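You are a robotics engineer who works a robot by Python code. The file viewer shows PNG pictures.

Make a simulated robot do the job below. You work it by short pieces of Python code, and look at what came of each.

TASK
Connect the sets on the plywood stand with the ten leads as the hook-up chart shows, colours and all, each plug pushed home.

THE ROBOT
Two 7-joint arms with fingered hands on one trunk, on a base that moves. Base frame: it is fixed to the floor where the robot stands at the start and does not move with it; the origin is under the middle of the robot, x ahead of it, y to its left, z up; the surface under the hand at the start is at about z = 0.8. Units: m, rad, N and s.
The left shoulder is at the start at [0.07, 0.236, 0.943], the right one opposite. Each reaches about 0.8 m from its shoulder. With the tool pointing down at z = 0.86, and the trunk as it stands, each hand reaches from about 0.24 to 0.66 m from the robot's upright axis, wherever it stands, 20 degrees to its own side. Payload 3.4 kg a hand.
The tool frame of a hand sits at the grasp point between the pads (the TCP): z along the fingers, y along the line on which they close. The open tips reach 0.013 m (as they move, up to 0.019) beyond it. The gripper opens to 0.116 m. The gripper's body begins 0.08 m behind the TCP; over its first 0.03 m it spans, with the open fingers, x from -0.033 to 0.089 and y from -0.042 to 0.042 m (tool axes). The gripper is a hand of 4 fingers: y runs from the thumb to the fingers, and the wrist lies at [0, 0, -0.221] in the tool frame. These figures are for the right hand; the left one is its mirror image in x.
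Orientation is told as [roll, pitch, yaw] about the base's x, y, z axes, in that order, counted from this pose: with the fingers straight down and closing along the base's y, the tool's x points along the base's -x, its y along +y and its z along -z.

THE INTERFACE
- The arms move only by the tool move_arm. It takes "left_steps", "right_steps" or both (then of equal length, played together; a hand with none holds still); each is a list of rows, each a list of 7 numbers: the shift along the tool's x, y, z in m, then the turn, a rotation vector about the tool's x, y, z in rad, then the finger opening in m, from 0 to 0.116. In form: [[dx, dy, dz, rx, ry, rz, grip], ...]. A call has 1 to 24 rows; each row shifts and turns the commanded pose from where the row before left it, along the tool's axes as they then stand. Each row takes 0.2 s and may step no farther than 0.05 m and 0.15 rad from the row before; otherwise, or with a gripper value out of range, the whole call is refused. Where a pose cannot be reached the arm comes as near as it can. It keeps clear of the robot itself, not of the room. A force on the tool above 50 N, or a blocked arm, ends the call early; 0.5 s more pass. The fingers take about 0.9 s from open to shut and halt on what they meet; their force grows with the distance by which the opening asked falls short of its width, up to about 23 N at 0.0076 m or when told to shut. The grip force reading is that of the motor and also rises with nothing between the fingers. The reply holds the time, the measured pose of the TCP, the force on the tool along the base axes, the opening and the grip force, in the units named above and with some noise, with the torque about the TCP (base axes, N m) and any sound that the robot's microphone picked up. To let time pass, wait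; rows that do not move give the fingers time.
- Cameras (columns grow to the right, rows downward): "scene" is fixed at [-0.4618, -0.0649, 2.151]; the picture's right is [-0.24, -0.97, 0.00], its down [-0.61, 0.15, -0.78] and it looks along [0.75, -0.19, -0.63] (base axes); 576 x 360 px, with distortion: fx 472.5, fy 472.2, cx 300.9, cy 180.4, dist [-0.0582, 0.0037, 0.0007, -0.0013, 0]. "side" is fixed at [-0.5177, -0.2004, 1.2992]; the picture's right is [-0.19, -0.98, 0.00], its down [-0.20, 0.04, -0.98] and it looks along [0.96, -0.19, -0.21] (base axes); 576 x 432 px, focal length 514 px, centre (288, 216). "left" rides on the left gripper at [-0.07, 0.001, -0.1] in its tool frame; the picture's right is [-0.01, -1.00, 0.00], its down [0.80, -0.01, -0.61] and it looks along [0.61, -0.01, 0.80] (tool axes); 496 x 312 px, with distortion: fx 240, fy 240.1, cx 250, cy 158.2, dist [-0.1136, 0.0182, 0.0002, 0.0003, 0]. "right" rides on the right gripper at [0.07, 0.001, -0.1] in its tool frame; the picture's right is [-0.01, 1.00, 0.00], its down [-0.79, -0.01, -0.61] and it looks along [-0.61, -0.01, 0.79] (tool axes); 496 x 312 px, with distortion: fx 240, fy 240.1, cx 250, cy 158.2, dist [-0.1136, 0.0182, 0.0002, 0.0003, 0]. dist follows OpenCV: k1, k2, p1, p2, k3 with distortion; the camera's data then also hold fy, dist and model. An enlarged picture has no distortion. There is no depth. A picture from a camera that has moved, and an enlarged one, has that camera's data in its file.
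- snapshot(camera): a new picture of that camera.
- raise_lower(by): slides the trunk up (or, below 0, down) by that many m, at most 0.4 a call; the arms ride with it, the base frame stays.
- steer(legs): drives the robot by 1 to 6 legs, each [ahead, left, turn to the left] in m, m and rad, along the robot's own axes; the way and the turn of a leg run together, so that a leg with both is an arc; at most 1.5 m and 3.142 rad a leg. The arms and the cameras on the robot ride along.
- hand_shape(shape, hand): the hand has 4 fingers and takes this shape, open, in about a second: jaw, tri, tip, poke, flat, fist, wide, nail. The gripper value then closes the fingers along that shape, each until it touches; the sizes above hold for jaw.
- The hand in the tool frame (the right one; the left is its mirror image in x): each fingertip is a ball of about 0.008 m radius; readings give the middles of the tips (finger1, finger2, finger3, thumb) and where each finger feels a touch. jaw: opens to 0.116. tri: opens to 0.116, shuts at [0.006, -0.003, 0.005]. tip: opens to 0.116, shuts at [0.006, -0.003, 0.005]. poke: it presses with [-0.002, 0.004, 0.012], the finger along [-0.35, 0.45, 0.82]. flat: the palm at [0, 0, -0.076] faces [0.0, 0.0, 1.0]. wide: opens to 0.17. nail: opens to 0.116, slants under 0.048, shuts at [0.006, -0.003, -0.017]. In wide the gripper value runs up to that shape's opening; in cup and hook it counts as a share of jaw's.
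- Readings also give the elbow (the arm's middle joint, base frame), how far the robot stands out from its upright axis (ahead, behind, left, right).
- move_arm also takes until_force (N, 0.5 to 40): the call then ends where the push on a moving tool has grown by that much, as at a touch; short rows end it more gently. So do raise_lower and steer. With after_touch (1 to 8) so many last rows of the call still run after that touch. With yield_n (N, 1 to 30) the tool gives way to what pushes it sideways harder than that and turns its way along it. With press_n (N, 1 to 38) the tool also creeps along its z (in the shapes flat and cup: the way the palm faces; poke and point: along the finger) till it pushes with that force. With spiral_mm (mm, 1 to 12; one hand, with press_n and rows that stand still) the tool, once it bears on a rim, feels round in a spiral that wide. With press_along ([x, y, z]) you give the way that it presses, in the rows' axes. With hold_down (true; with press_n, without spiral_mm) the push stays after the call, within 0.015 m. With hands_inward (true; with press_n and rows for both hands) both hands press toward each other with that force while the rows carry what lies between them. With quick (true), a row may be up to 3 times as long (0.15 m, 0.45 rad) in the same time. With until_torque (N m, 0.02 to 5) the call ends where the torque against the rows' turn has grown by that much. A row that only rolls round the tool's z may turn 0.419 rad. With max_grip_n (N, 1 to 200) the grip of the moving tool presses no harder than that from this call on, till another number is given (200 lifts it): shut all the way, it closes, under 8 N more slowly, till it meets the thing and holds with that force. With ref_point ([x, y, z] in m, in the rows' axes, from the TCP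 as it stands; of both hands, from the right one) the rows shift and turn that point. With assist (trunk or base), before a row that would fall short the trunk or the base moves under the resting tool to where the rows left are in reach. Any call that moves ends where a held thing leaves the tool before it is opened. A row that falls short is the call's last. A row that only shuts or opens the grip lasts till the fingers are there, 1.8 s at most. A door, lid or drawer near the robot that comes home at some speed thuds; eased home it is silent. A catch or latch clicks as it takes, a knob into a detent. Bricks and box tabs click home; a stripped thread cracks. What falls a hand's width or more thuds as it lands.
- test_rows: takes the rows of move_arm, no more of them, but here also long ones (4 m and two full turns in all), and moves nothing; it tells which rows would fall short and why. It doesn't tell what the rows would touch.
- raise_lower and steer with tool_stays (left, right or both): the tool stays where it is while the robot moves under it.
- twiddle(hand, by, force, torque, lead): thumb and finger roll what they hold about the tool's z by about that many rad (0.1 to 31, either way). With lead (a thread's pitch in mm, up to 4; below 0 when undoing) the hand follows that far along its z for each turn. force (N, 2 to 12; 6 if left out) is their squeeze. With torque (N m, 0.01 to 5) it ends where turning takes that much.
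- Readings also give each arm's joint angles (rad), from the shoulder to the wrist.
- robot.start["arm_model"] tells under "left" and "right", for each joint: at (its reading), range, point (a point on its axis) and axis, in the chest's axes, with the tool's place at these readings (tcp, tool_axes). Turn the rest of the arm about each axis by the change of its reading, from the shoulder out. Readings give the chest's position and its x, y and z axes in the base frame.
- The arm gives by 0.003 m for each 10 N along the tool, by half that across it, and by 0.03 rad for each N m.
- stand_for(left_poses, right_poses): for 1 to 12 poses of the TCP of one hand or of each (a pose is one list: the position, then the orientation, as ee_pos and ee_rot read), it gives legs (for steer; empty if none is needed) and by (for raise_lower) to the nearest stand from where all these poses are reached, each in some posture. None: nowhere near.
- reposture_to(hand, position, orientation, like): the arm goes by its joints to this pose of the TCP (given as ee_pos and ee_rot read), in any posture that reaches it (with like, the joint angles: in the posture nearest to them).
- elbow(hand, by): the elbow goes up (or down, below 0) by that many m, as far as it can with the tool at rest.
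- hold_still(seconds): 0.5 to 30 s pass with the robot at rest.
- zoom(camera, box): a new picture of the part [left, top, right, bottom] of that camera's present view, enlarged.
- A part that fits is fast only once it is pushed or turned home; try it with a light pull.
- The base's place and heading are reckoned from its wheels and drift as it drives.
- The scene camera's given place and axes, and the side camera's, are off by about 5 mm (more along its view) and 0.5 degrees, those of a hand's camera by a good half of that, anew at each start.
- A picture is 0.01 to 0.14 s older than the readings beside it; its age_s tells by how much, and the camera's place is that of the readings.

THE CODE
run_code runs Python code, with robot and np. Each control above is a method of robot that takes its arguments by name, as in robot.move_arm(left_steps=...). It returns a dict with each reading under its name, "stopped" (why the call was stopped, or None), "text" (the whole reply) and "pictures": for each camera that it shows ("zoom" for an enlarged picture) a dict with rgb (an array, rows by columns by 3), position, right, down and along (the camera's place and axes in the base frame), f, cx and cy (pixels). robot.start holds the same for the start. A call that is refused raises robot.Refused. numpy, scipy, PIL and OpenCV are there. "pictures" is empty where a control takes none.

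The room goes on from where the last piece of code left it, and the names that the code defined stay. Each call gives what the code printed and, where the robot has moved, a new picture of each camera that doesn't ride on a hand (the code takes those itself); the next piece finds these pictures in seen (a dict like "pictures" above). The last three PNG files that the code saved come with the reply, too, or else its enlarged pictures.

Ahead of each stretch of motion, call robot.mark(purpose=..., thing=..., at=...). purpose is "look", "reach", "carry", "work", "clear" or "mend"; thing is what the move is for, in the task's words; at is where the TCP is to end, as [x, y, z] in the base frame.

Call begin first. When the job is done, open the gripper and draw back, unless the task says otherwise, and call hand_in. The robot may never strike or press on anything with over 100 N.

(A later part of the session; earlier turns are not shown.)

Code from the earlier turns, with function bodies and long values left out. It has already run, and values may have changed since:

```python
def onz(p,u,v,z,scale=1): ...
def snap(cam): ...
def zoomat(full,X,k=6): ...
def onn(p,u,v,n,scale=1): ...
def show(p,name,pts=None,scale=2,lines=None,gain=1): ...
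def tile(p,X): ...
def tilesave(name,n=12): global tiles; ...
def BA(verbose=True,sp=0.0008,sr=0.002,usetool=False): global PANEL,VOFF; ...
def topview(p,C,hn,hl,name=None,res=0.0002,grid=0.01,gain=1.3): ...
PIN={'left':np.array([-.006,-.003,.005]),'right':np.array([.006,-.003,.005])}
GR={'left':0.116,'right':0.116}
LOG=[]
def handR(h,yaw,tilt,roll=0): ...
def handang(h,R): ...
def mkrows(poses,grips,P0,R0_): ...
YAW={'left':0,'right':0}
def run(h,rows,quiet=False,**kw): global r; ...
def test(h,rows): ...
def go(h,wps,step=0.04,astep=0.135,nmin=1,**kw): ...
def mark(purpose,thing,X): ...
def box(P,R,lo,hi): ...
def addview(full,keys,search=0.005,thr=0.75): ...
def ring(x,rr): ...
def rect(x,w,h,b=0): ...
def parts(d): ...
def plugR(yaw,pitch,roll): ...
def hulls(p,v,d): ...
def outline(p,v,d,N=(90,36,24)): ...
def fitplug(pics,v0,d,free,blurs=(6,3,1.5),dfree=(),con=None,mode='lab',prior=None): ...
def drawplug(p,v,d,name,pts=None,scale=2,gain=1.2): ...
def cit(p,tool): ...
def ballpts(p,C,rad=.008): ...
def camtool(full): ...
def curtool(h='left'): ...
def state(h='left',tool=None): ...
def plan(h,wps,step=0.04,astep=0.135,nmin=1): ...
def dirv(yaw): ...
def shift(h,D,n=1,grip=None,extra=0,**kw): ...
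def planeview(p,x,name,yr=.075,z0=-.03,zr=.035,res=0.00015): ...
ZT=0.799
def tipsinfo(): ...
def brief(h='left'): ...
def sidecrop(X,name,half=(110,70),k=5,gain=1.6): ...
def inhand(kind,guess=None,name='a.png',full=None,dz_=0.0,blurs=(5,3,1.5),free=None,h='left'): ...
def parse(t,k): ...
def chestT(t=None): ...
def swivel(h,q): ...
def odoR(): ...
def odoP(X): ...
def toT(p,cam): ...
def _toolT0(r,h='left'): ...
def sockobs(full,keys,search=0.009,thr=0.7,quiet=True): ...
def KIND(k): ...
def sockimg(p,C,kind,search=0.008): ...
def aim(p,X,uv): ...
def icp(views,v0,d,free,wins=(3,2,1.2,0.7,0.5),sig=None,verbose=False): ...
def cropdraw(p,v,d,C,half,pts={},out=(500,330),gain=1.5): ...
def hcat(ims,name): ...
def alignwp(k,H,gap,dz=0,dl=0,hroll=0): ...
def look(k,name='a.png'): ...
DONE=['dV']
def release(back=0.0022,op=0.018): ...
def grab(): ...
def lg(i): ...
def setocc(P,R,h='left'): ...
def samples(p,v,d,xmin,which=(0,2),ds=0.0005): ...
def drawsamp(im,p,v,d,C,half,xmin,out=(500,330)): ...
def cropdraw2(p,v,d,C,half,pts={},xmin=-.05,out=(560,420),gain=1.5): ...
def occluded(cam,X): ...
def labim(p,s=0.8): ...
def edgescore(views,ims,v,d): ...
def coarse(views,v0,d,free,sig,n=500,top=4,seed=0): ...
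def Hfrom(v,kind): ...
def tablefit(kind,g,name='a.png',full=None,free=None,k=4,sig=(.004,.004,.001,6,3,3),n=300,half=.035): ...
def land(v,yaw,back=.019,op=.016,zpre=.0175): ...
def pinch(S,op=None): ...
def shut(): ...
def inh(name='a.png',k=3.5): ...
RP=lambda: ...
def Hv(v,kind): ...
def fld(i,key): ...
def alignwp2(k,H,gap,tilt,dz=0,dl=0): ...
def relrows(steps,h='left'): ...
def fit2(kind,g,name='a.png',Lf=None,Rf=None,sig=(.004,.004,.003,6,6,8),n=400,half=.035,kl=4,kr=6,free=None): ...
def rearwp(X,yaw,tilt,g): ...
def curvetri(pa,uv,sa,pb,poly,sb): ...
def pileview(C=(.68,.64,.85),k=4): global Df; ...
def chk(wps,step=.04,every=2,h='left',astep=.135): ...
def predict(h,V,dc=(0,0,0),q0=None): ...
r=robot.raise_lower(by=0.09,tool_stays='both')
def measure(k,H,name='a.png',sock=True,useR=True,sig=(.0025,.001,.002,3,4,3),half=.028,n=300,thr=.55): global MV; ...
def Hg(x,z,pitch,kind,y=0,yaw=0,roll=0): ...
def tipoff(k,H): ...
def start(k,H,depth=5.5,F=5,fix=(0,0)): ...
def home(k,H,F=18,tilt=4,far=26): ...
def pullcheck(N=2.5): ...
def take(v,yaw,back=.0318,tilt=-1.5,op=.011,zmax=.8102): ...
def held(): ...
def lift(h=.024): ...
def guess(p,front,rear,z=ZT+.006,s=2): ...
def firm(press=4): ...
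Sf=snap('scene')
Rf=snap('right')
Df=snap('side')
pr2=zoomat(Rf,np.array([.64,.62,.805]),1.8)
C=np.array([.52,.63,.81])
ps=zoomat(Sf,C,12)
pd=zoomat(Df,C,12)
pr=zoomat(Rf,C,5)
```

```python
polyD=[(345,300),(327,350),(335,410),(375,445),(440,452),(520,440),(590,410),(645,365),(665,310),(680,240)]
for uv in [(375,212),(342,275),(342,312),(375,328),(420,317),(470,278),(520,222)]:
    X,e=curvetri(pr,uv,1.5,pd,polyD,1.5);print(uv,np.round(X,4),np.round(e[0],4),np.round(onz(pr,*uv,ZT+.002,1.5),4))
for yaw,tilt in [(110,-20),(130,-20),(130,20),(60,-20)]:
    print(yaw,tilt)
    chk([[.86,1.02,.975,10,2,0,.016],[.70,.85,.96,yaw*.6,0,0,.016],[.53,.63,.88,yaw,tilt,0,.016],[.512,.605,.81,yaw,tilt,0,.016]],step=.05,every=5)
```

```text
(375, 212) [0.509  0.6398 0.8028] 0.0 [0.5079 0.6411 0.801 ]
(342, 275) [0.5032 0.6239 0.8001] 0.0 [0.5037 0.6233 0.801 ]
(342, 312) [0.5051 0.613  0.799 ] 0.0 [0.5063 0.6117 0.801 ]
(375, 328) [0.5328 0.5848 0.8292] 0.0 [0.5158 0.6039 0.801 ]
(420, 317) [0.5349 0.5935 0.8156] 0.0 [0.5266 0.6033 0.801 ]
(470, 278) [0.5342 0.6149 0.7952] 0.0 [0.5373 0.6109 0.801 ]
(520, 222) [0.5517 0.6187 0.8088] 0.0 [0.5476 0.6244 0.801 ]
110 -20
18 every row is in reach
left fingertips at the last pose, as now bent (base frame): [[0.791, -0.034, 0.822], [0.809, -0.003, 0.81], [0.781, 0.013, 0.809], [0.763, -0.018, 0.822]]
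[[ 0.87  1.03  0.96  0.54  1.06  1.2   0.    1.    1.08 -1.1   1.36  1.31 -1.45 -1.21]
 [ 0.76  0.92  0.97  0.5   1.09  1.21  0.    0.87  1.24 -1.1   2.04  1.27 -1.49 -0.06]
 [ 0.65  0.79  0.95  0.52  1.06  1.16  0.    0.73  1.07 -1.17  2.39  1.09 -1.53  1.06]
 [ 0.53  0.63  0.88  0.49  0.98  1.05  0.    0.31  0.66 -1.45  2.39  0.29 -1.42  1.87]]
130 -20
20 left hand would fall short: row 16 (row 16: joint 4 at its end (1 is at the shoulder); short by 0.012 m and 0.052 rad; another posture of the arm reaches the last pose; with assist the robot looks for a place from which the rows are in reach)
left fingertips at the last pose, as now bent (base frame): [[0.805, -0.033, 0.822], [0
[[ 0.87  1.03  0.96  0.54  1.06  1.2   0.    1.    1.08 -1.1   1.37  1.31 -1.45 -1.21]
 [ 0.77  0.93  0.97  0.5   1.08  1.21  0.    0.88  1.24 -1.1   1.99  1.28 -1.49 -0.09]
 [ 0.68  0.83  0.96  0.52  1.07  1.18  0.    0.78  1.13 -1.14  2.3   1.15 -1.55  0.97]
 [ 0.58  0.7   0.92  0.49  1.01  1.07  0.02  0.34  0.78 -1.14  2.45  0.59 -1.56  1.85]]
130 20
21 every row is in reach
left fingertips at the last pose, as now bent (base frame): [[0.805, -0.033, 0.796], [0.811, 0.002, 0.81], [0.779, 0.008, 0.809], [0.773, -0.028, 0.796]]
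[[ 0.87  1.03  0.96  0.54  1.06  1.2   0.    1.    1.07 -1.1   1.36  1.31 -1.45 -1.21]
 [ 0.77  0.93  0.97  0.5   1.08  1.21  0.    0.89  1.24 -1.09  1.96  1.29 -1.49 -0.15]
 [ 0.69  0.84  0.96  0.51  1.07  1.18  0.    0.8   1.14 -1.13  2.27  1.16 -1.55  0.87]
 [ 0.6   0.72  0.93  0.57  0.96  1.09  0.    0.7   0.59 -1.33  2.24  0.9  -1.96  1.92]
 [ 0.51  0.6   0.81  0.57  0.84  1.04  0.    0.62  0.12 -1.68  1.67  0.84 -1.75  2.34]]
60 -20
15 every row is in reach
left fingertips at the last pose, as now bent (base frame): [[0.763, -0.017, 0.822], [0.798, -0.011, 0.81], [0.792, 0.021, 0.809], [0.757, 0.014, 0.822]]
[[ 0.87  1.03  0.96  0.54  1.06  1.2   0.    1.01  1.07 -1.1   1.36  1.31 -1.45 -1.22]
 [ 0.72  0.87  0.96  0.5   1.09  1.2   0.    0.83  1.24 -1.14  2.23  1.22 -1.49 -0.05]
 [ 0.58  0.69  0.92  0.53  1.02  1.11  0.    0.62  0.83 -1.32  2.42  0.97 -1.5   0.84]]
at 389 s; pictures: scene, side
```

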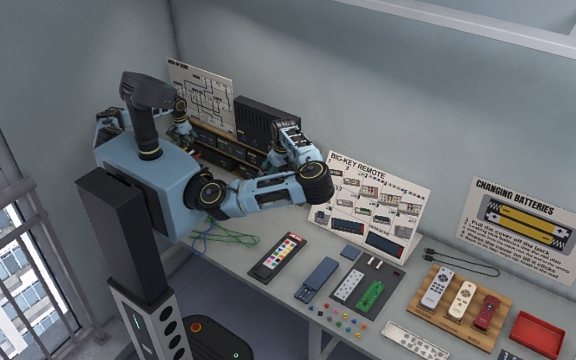

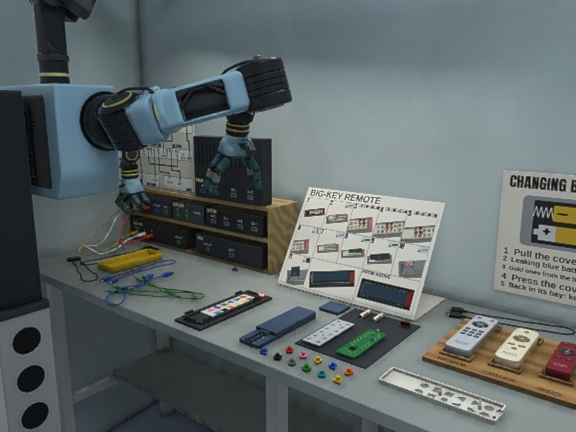

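```python
print('card corner',onz(Sf,617,440,ZT,2),'shell',onz(Sf,582,463,ZT+.005,2),onz(Sf,497,553,ZT+.005,2))
def chkseq(h,segs,step=.045,astep=.135,every=3):
    wps=[w for s in segs for w in s];rows,V=plan(h,wps,step=step,astep=astep)
    pr_=predict(h,V);print(len(rows));print(np.round(np.c_[V[:,:5],pr_][::every],2));return rows
def coarse_test(h,wps):
    P,R=curtool(h);poses=[(np.array(w[:3])-handR(h,*w[3:6])@PIN[h],handR(h,*w[3:6])) for w in wps]
    rows=mkrows(poses,[w[6] for w in wps],P,R);print(test(h,rows)[:400])
A=[[.855,1.02,.98,10,2,0,.016],[.70,.85,.96,55,0,0,.016],[.53,.64,.88,100,-10,0,.016],[.5045,.618,.81,100,-10,0,.016]]
B=[[.53,.62,.90,100,-10,0,0],[.60,.63,1.02,100,-10,0,0],[.66,.63,1.125,100,-10,0,0]]
Cc=[[.84,.52,1.12,100,-10,0,0],[.83,.515,1.065,100,-10,0,0],[.72,.48,.97,100,-10,0,0],[.63,.45,.87,100,-10,0,0],[.585,.44,.815,100,-10,0,0]]
chkseq('left',[A,B,Cc]);coarse_test('left',A+B+Cc[:1])
chk([[.74,.25,1.07,70,14,0,.116]],h='right')
```

```text
card corner [0.8996 0.3855 0.799 ] shell [0.8027 0.4006 0.804 ] [0.5358 0.3885 0.804 ]
39
[[  0.87   1.03   0.96   7.76   2.06   0.54   1.06   1.2    0.     1.     1.07  -1.1    1.35   1.31  -1.45  -1.23]
 [  0.79   0.95   0.98  26.86   1.45   0.5    1.09   1.21   0.     0.91   1.26  -1.09   1.9    1.31  -1.47  -0.51]
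 [  0.72   0.87   0.96  49.73   0.36   0.5    1.08   1.2    0.     0.83   1.22  -1.13   2.22   1.22  -1.51   0.23]
 [  0.64   0.78   0.95  72.37  -2.85   0.53   1.05   1.15   0.     0.73   1.02  -1.21   2.4    1.04  -1.58   0.96]
 [  0.57   0.68   0.91  94.28  -8.36   0.53   0.99   1.08   0.     0.56   0.72  -1.37   2.43   0.69  -1.62   1.59]
 [  0.51   0.62   0.82 100.   -10.     0.5    0.94   1.03   0.     0.38   0.5   -1.6    2.15   0.33  -1.46   1.78]
 [  0.54   0.62   0.93 100.   -10.     0.54   0.93   1.04   0.     0.5    0.46  -1.41   2.38   0.57  -1.77   1.79]
 [  0.61   0.63   1.04 100.   -10.     0.61   0.92   1.1    0.     0.84   0.38  -1.13   2.38   1.07  -1.94   1.85]
 [  0.69   0.62   1.12 100.   -10.     0.66   0.91   1.18   0.     1.19   0.34  -1.04   2.08   1.39  -1.91   1.75]
 [  0.8    0.55   1.12 100.   -10.     0.68   0.83   1.22   0.     1.34   0.06  -1.11   1.43   1.28  -1.8    1.42]
 [  0.82   0.51   1.04 100.   -10.     0.67   0.79   1.19   0.     1.25  -0.07  -1.23   1.23   1.17  -1.62   1.36]
 [  0.71   0.48   0.96 100.   -10.     0.65   0.79   1.14   0.     1.06  -0.06  -1.4    1.5    1.03  -1.54   1.63]
 [  0.63   0.45   0.87 100.   -10.     0.62   0.77   1.09   0.     0.86  -0.14  -1.63   1.47   0.83  -1.38   1.79]]
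every row is in reach
left fingertips at the last pose, as now bent (base frame): [[0.933, -0.337, 1.127], [0.957, -0.308, 1.121], [0.932, -0.288, 1.12], [0.908, -0.317, 1.127]]
7 every row is in reach
right fingertips at the last pose, as now bent (base frame): [[0.613, -0.351, 1.062], [0.647, -0.338, 1.07], [0.694, -0.461, 1.071], [0.659, -0.474, 1.061]]
[[ 0.77  0.43  1.1   0.56  0.13  1.33  0.    2.08  1.09 -1.98  2.12  1.85 -1.29 -1.85]
 [ 0.76  0.37  1.09  0.51  0.1   1.3   0.    2.1   1.34 -2.03  2.16  1.8  -1.36 -2.02]
 [ 0.75  0.3   1.08  0.46  0.09  1.27  0.    2.12  1.56 -2.04  2.13  1.76 -1.44 -2.22]
 [ 0.74  0.25  1.07  0.43  0.09  1.25  0.    2.12  1.69 -2.04  2.07  1.73 -1.5  -2.38]]
at 389 s; pictures: scene, side
```

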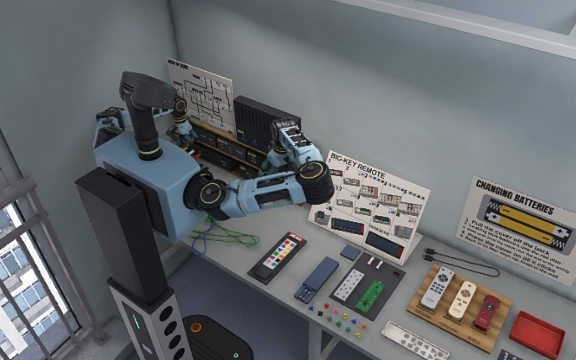

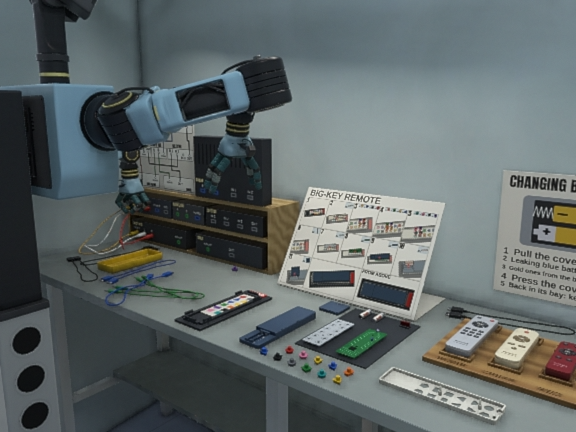

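```python
def go2(wl,wr,step=.04,astep=.135,**kw):
    global r
    rl,Vl=plan('left',wl,step,astep);rr,Vr=plan('right',wr,step,astep,nmin=max(1,len(rl)-1))
    if len(rr)>len(rl): rl,Vl=plan('left',wl,step,astep,nmin=len(rr)-1)
    N=max(len(rl),len(rr));rl+= [[0]*6+[rl[-1][6]]]*(N-len(rl));rr+=[[0]*6+[rr[-1][6]]]*(N-len(rr))
    n=int(np.ceil(N/24));m=int(np.ceil(N/n))
    for i in range(0,N,m):
        r=robot.move_arm(left_steps=rl[i:i+m],right_steps=rr[i:i+m],**kw);LOG.append(r['text']);GR['left']=rl[i:i+m][-1][6];GR['right']=rr[i:i+m][-1][6]
        if r['stopped']: break
    YAW['left']=Vl[-1,3];YAW['right']=Vr[-1,3];brief('left');brief('right')
mark('reach','blue lead lying over the green plugs',[.5045,.618,.81])
go2([[.872,1.034,.968,7,2,0,.016],[.82,.98,.985,18,1,0,.016],[.70,.85,.96,55,0,0,.016],[.54,.655,.89,97,-10,0,.016],[.5055,.620,.835,100,-10,0,.016]],[[.745,.27,1.07,68,14,0,.116]])
Lf=snap('left');show(Lf,'a.png',scale=2.2)
Rf=snap('right');show(Rf,'b.png',scale=2.2,gain=1.4)
```

```text
t393.5 [0.5077 0.6213 0.8325] [ 99.9 -10.2  -0.3] F [ 1.  -0.3 -0.8] mean  gap 0.0162 gf 0.0 elb [0.5  0.94 1.03] stop:  []
t393.5 [0.7435 0.2685 1.0699] [68.  14.  -0.3] F [-0.8  0.6  0.4] mean  gap 0.1147 gf 0.2 elb [0.43 0.08 1.26] stop:  []
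at 394 s; pictures: scene, side, a.png, b.png
```

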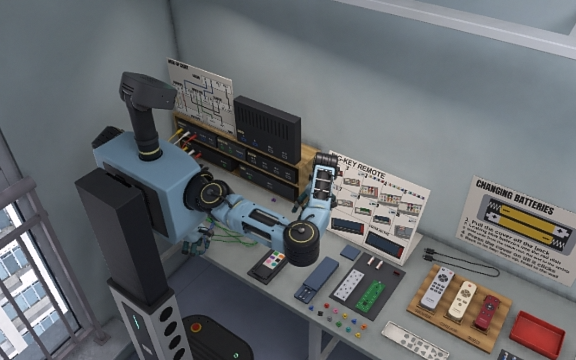

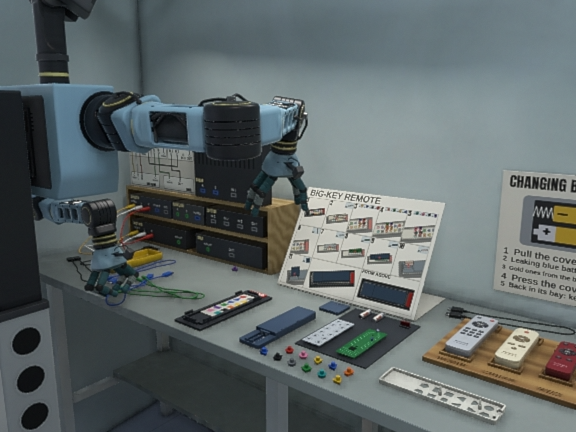

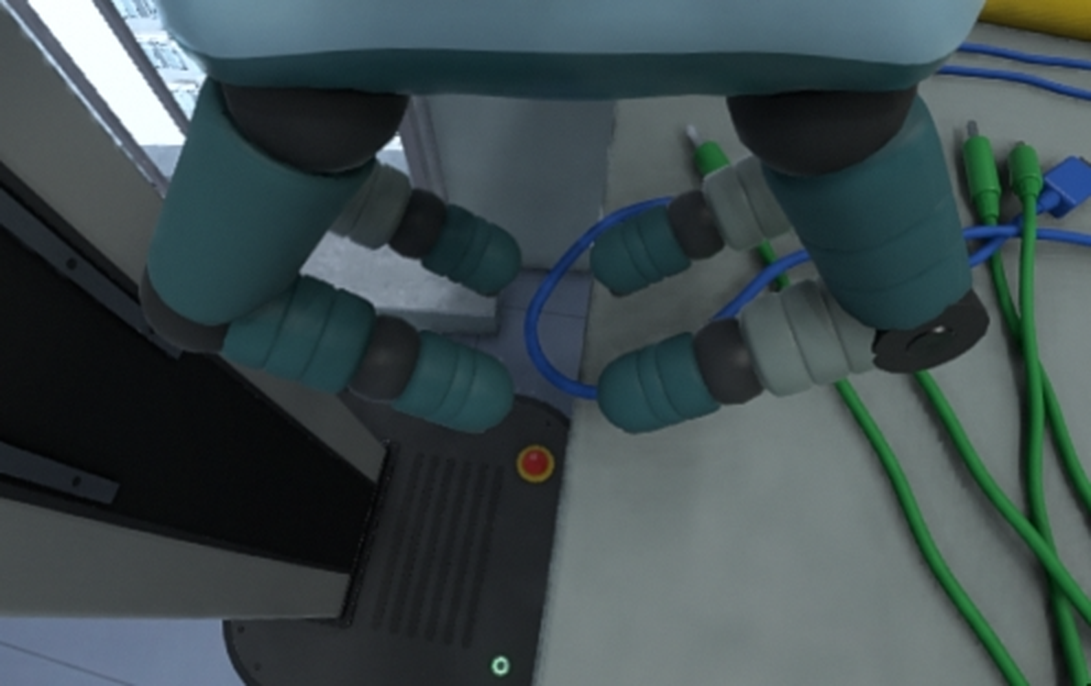

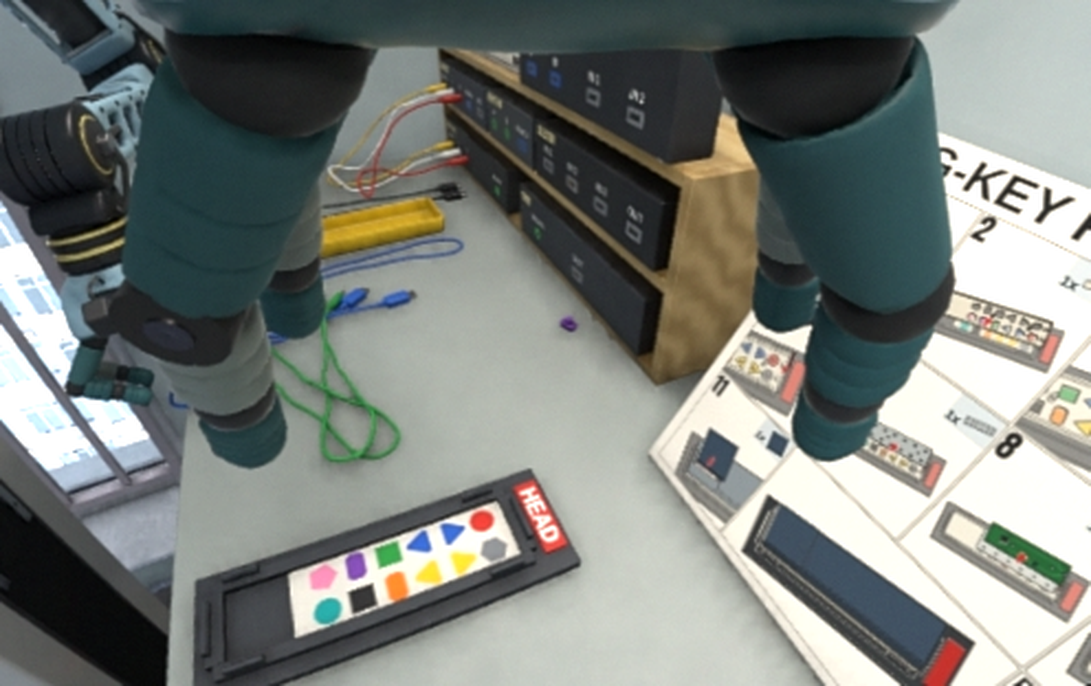

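```python
pts=[onz(Lf,*uv,.800,2.2) for uv in [(548,285),(531,325),(537,358),(560,382)]];print(np.round(pts,4))
S=(pts[1]+pts[2])/2+[.001,0,0]
go('left',[[S[0],S[1],.8125,100,-10,0,.016]],step=.012)
shift('left',[0,0,.8045-state()[0][2]],n=3,until_force=3.5)
Lf=snap('left');show(Lf,'a.png',scale=2.2)
```

```text
[[0.5039 0.6337 0.8   ]
 [0.5014 0.6192 0.8   ]
 [0.5051 0.6091 0.8   ]
 [0.5126 0.6031 0.8   ]]
t394.5 [0.5045 0.6153 0.813 ] [100.4  -9.7  -0.1] F [ 0.2 -0.7 -0.5] mean  gap 0.0162 gf 0.1 elb [0.5  0.94 1.03] stop:  []
t395.7 [0.5049 0.6151 0.8055] [100.4  -9.7  -0.1] F [0.3 0.3 2.3] mean  gap 0.0158 gf 0.0 elb [0.5  0.94 1.03] stop:  []
at 396 s; pictures: scene, side, a.png
```

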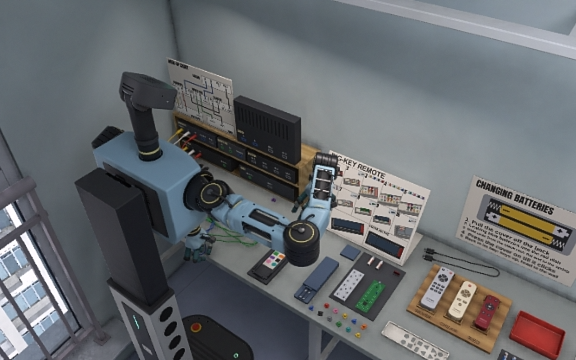

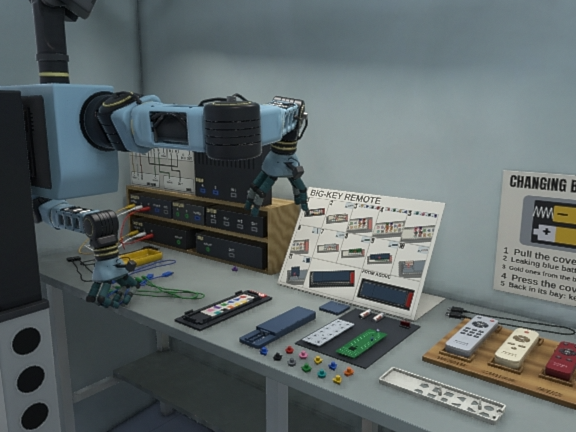

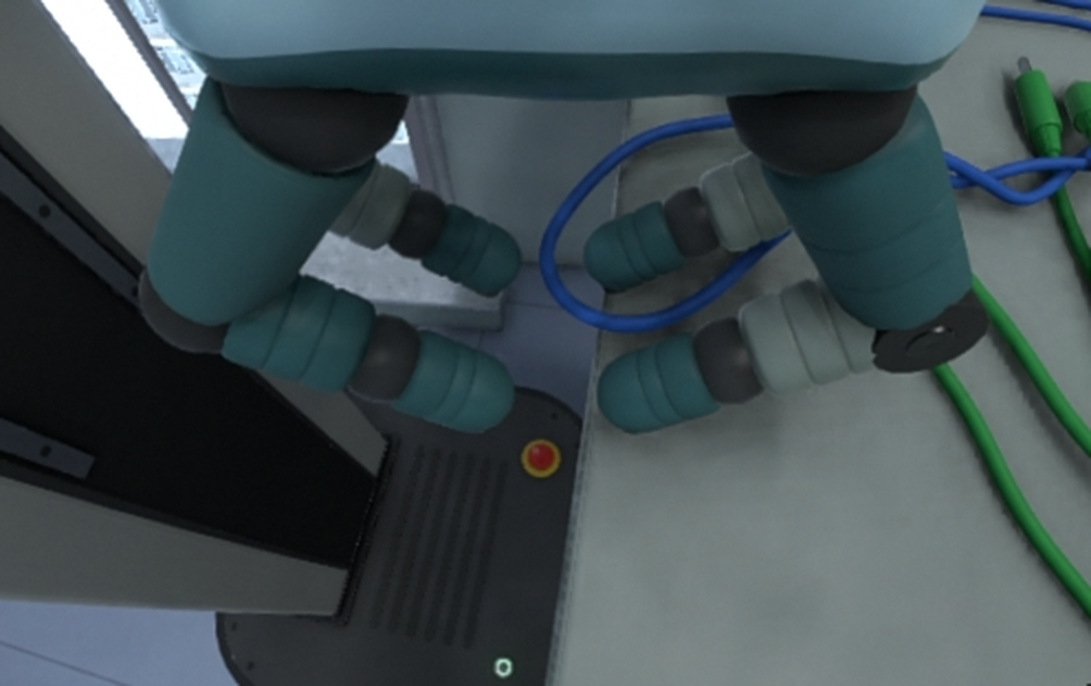

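```python
shift('left',[0,0,0],n=1,grip=0,max_grip_n=22,extra=2);tipsinfo()
mark('carry','blue lead lying over the green plugs',[.585,.455,.815])
go('left',[[.509,.617,.85,100,-10,0,0]],step=.015)
Lf=snap('left');show(Lf,'a.png',scale=2.2)
```

```text
t397.5 [0.5034 0.6146 0.8046] [100.4  -9.7  -0. ] F [-0.5 -0.6 -0.2] mean [-0.3  0.2  1.3] gap 0.0 gf 22.1 elb [0.5  0.94 1.03] stop:  []
   tips [[-0.0188, 0.006, -0.0165], [0.02, 0.0059, -0.0163], [0.0177, -0.006, -0.0162], [-0.0184, -0.0038, -0.0168]] touch None
t400.1 [0.5099 0.6179 0.8499] [ 99.9 -10.2   0.3] F [ 0.5 -0.4 -0.3] mean  gap 0.0 gf 21.6 elb [0.51 0.94 1.03] stop:  []
at 401 s; pictures: scene, side, a.png
```

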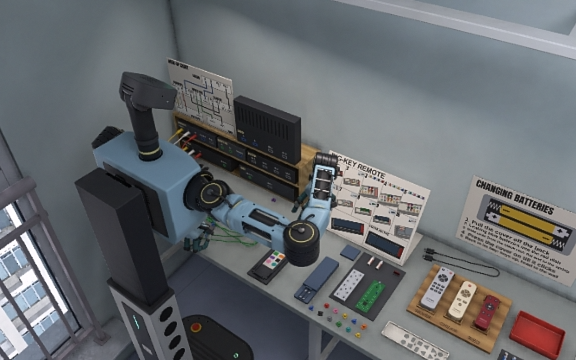

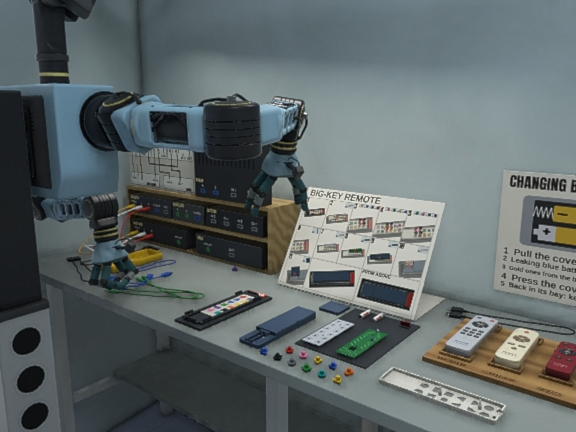

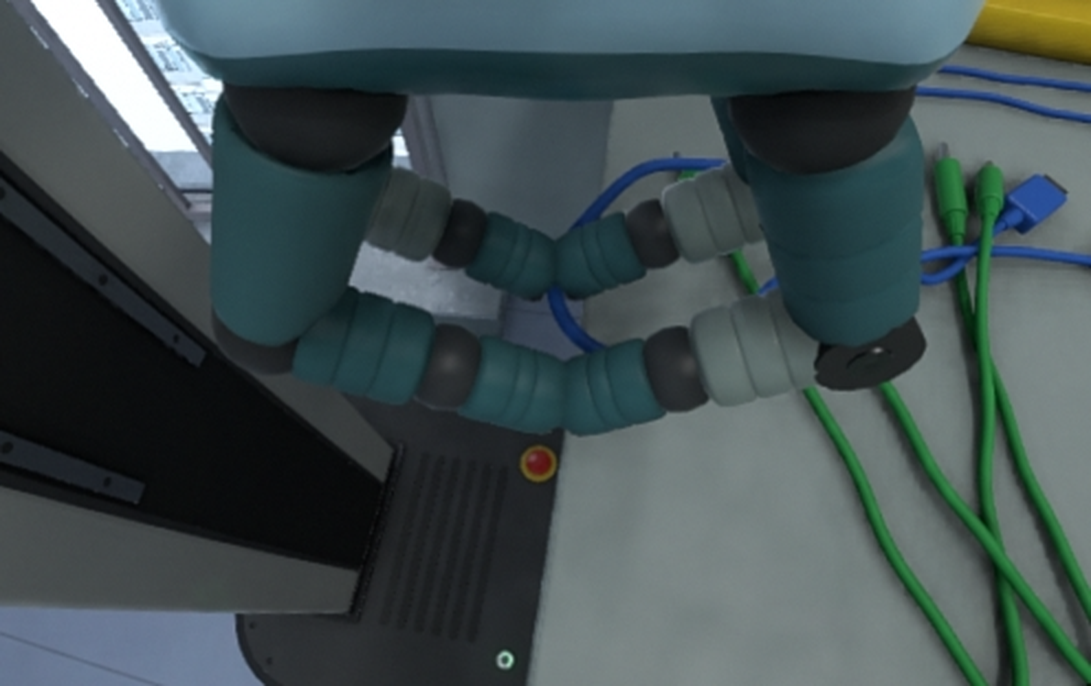

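```python
go('left',[[.53,.62,.92,100,-10,0,0],[.595,.63,1.03,100,-10,0,0],[.66,.63,1.125,100,-10,0,0]],step=.028)
Df=snap('side');show(zoomat(Df,np.array([.66,.63,.93]),2.6),'a.png',scale=1.8,gain=1.3)
Rf=snap('right');show(Rf,'b.png',scale=2.2,gain=1.4)
```

```text
t406.8 [0.6605 0.6281 1.125 ] [ 99.8 -10.   -0.1] F [ 0.2  0.6 -1.2] mean  gap 0.0 gf 21.6 elb [0.66 0.93 1.23] stop:  []
at 409 s; pictures: scene, side, a.png, b.png
```

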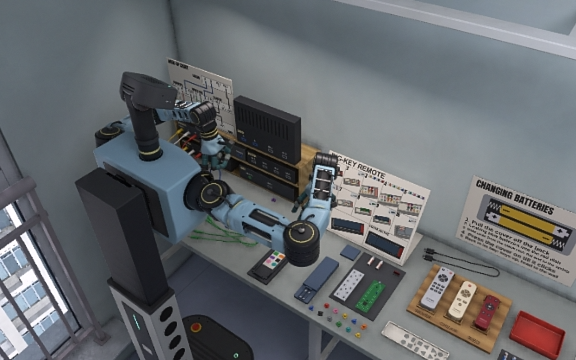

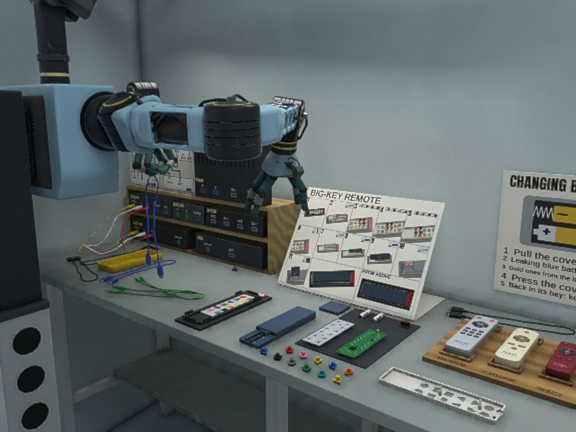

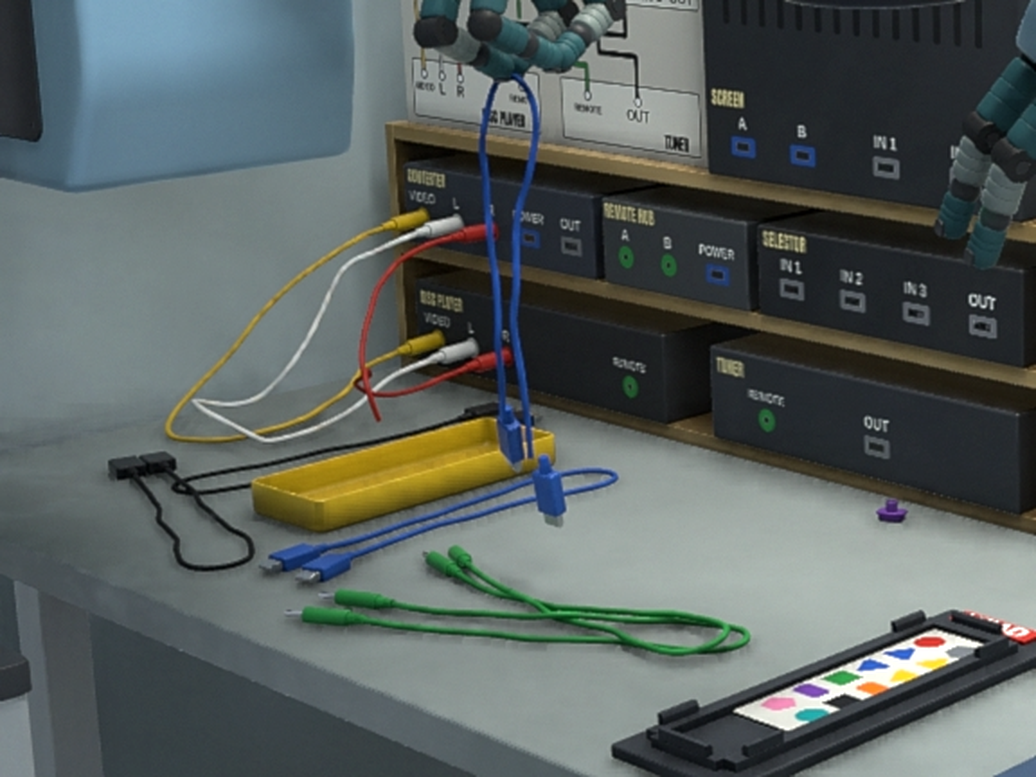

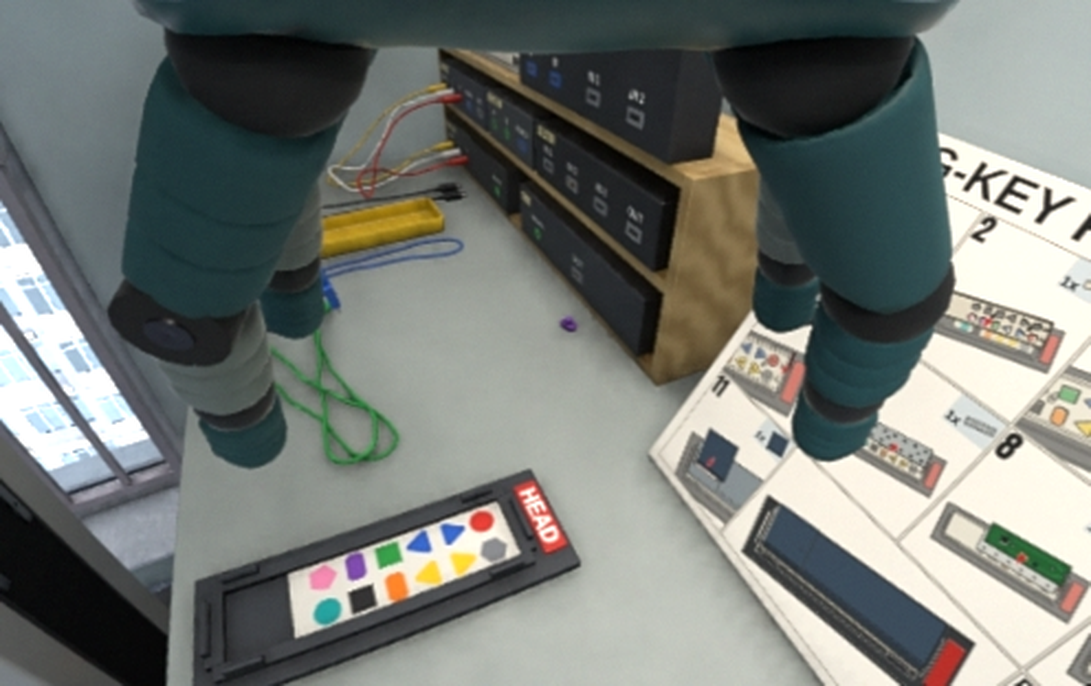

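```python
W=[[.78,.53,1.122,100,-10,0,0],[.855,.462,1.112,98,-10,0,0]]
go('left',W,step=.028)
Df=snap('side');show(zoomat(Df,np.array([.84,.47,.93]),2.8),'a.png',scale=1.6,gain=1.3)
Rf=snap('right');show(Rf,'b.png',scale=2.2,gain=1.4)
```

```text
t416.4 [0.8531 0.4629 1.1131] [98.1 -9.8 -0.1] F [-0.1  0.1 -0.7] mean  gap 0.0 gf 21.9 elb [0.66 0.72 1.27] stop:  []
at 419 s; pictures: scene, side, a.png, b.png
```

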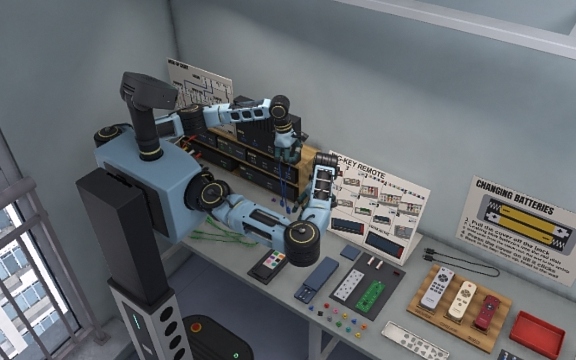

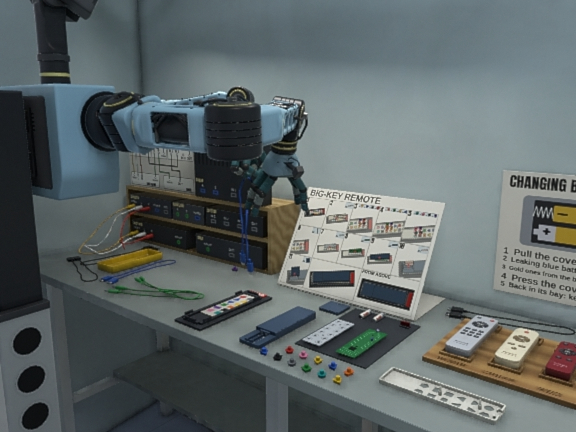

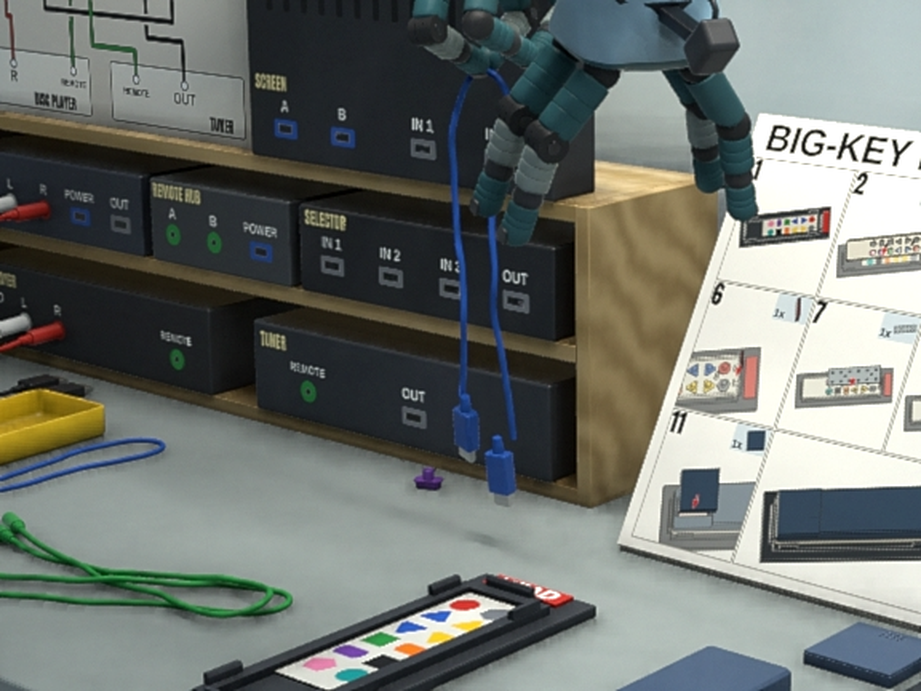

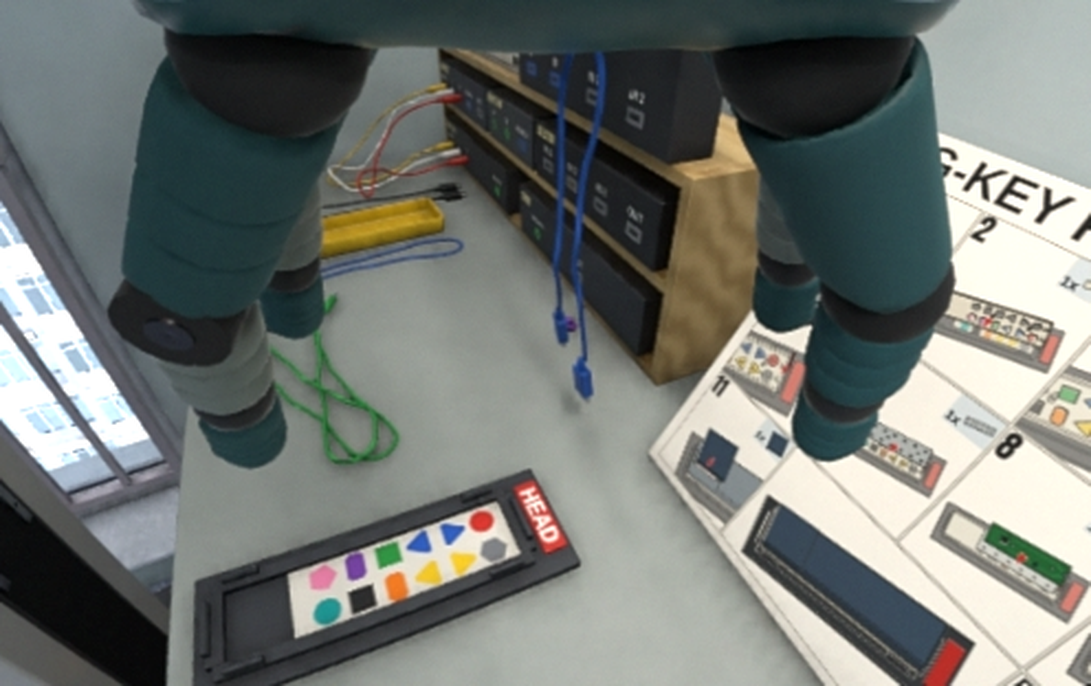

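```python
W=[[.851,.464,1.086,98,-10,0,0],[.825,.487,1.057,98,-10,0,0],[.795,.497,1.03,98,-10,0,0],[.75,.49,.995,98,-10,0,0],[.68,.475,.925,98,-10,0,0],[.617,.462,.85,98,-10,0,0],[.598,.457,.814,98,-10,0,0]]
go('left',W,step=.022)
Rf=snap('right');show(Rf,'b.png',scale=2.2,gain=1.4)
Df=snap('side');show(zoomat(Df,np.array([.72,.55,.82]),3.2),'a.png',scale=1.8,gain=1.3)
```

```text
t427.6 [0.5999 0.4562 0.8116] [ 97.7 -10.2   0.1] F [-0.1  0.2  0.1] mean  gap 0.0 gf 22.3 elb [0.62 0.76 1.1 ] stop:  []
at 430 s; pictures: scene, side, b.png, a.png
```

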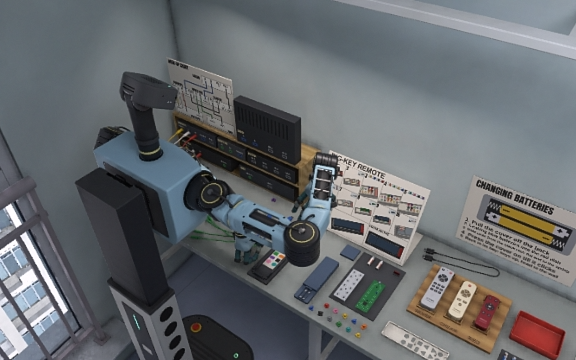

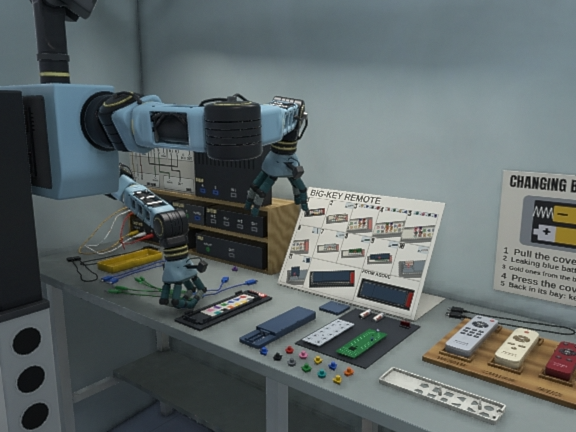

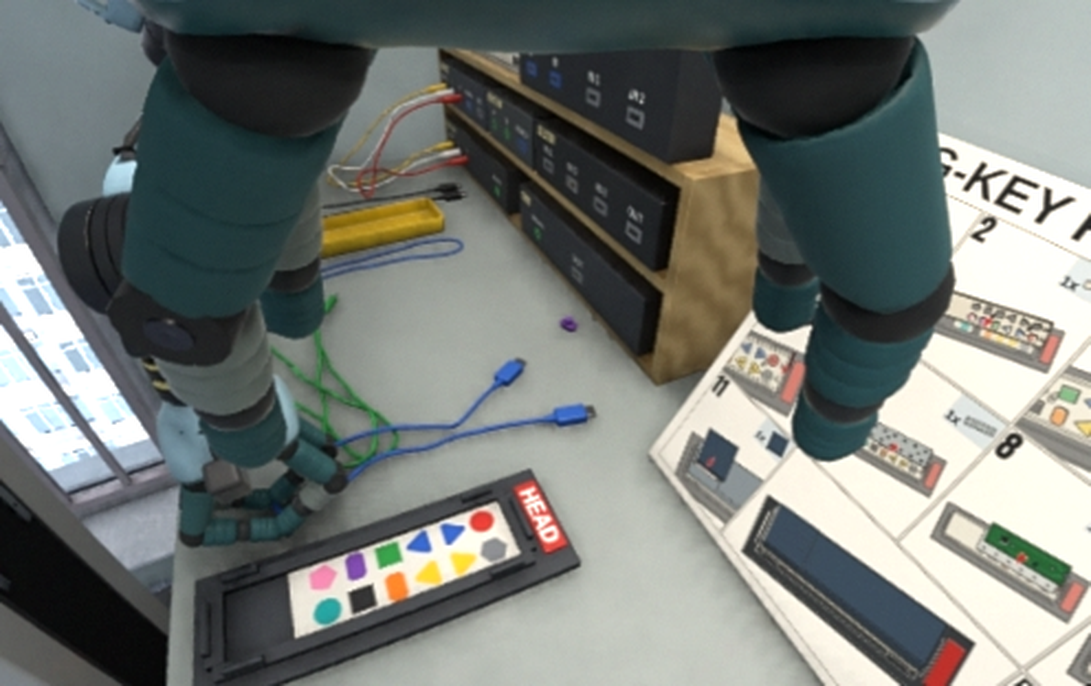

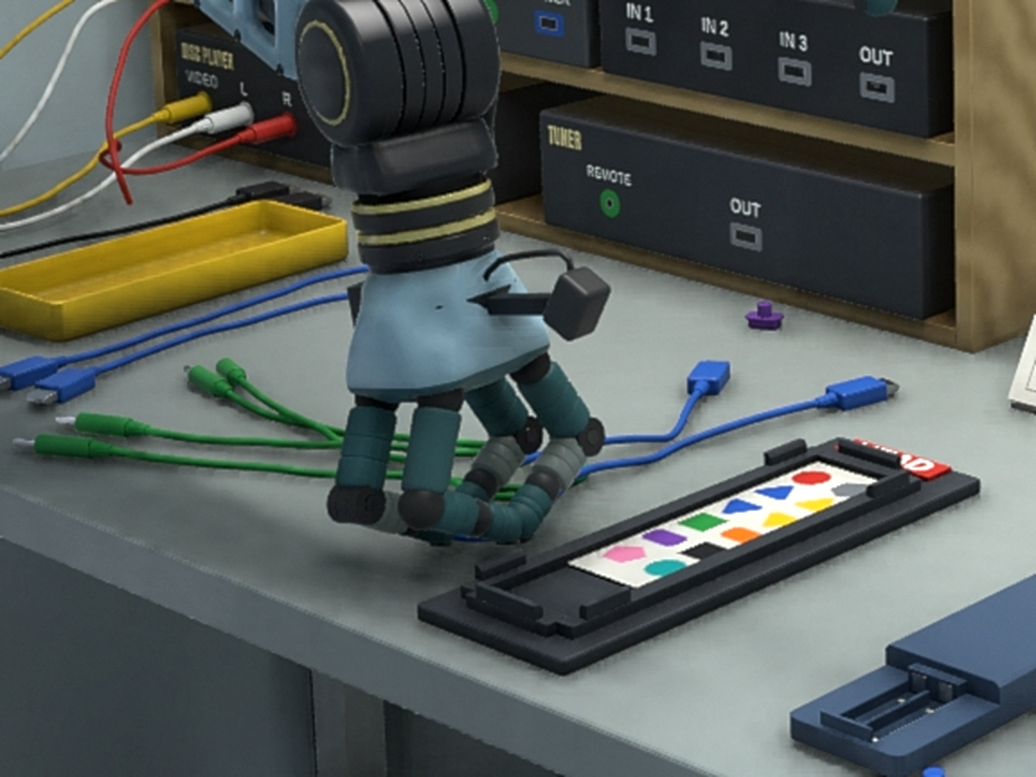

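```python
mark('clear','blue lead',[.60,.47,.85])
shift('left',[0,0,-.002],n=1,grip=.016,quiet=True)
mark('reach','first green plug',[.655,.68,.81])
go('left',[[.598,.459,.835,98,-9,0,.016],[.61,.52,.868,95,-6,0,.014],[.635,.655,.868,92,-2,0,.011]],step=.035)
Lf=snap('left');show(Lf,'a.png',scale=2.2)
pz=zoomat(Lf,np.array([.62,.66,.80]),1.3);topview(pz,np.array([.62,.66,ZT+.004]),.10,.12,'b.png',res=.00025)
```

```text
t434.1 [0.6333 0.6552 0.8683] [92.2 -2.  -0.1] F [-0.1 -0.3 -0.2] mean  gap 0.0111 gf 0.0 elb [0.64 0.94 1.16] stop:  []
at 434 s; pictures: scene, side, a.png, b.png
```

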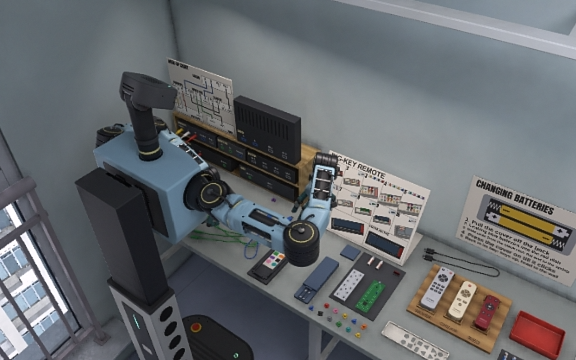

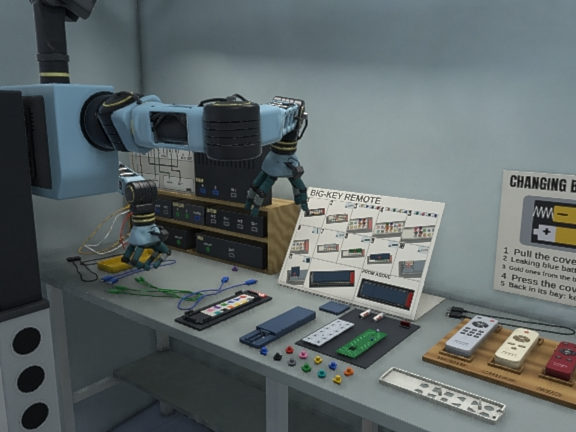

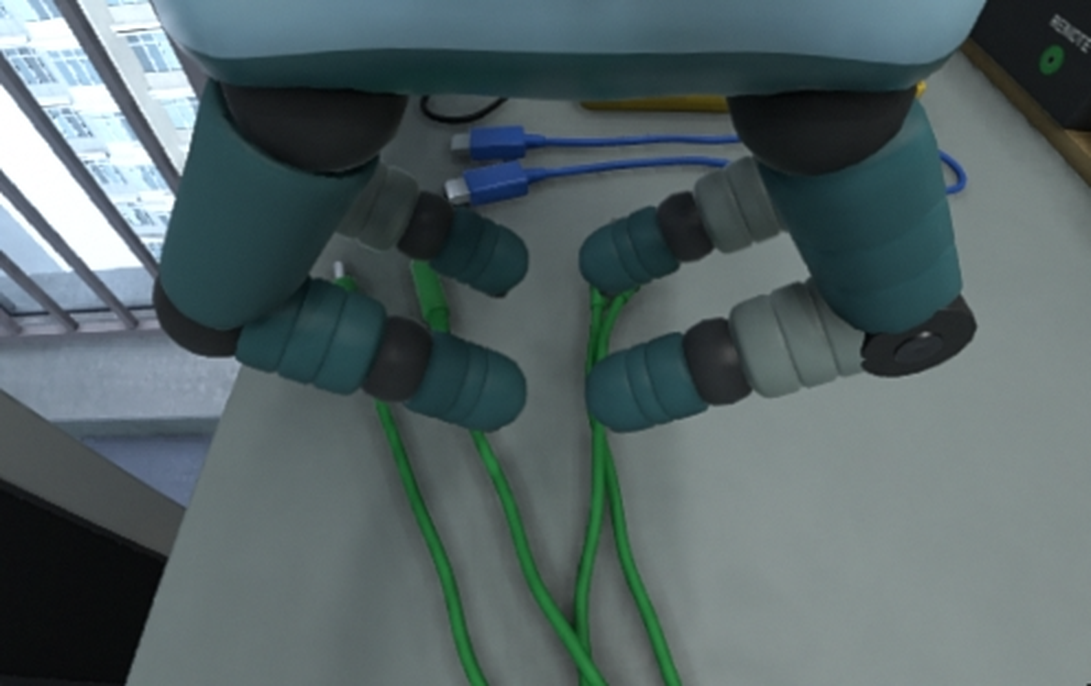

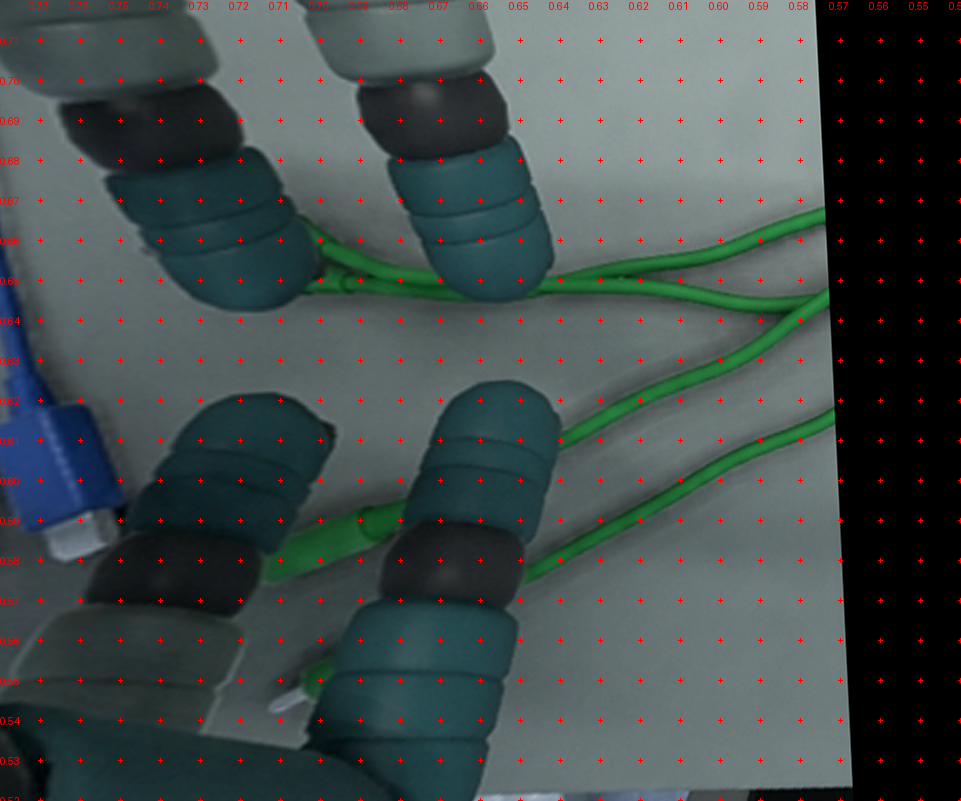

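```python
mark('reach','first green plug',[.594,.672,.807])
go('left',[[.596,.667,.835,113,-2,0,.011]],step=.02,astep=.1)
Lf=snap('left');pz=zoomat(Lf,np.array([.585,.695,.804]),3.5);show(pz,'a.png',scale=2.2)
topview(zoomat(Lf,np.array([.595,.67,.804]),1.8),np.array([.595,.67,ZT+.005]),.05,.075,'b.png',res=.00015)
```

```text
t435.6 [0.5964 0.6684 0.8352] [113.   -2.1  -0.1] F [-0.6 -0.2 -1. ] mean  gap 0.0111 gf 0.2 elb [0.62 0.95 1.13] stop:  []
at 436 s; pictures: scene, side, a.png, b.png
```

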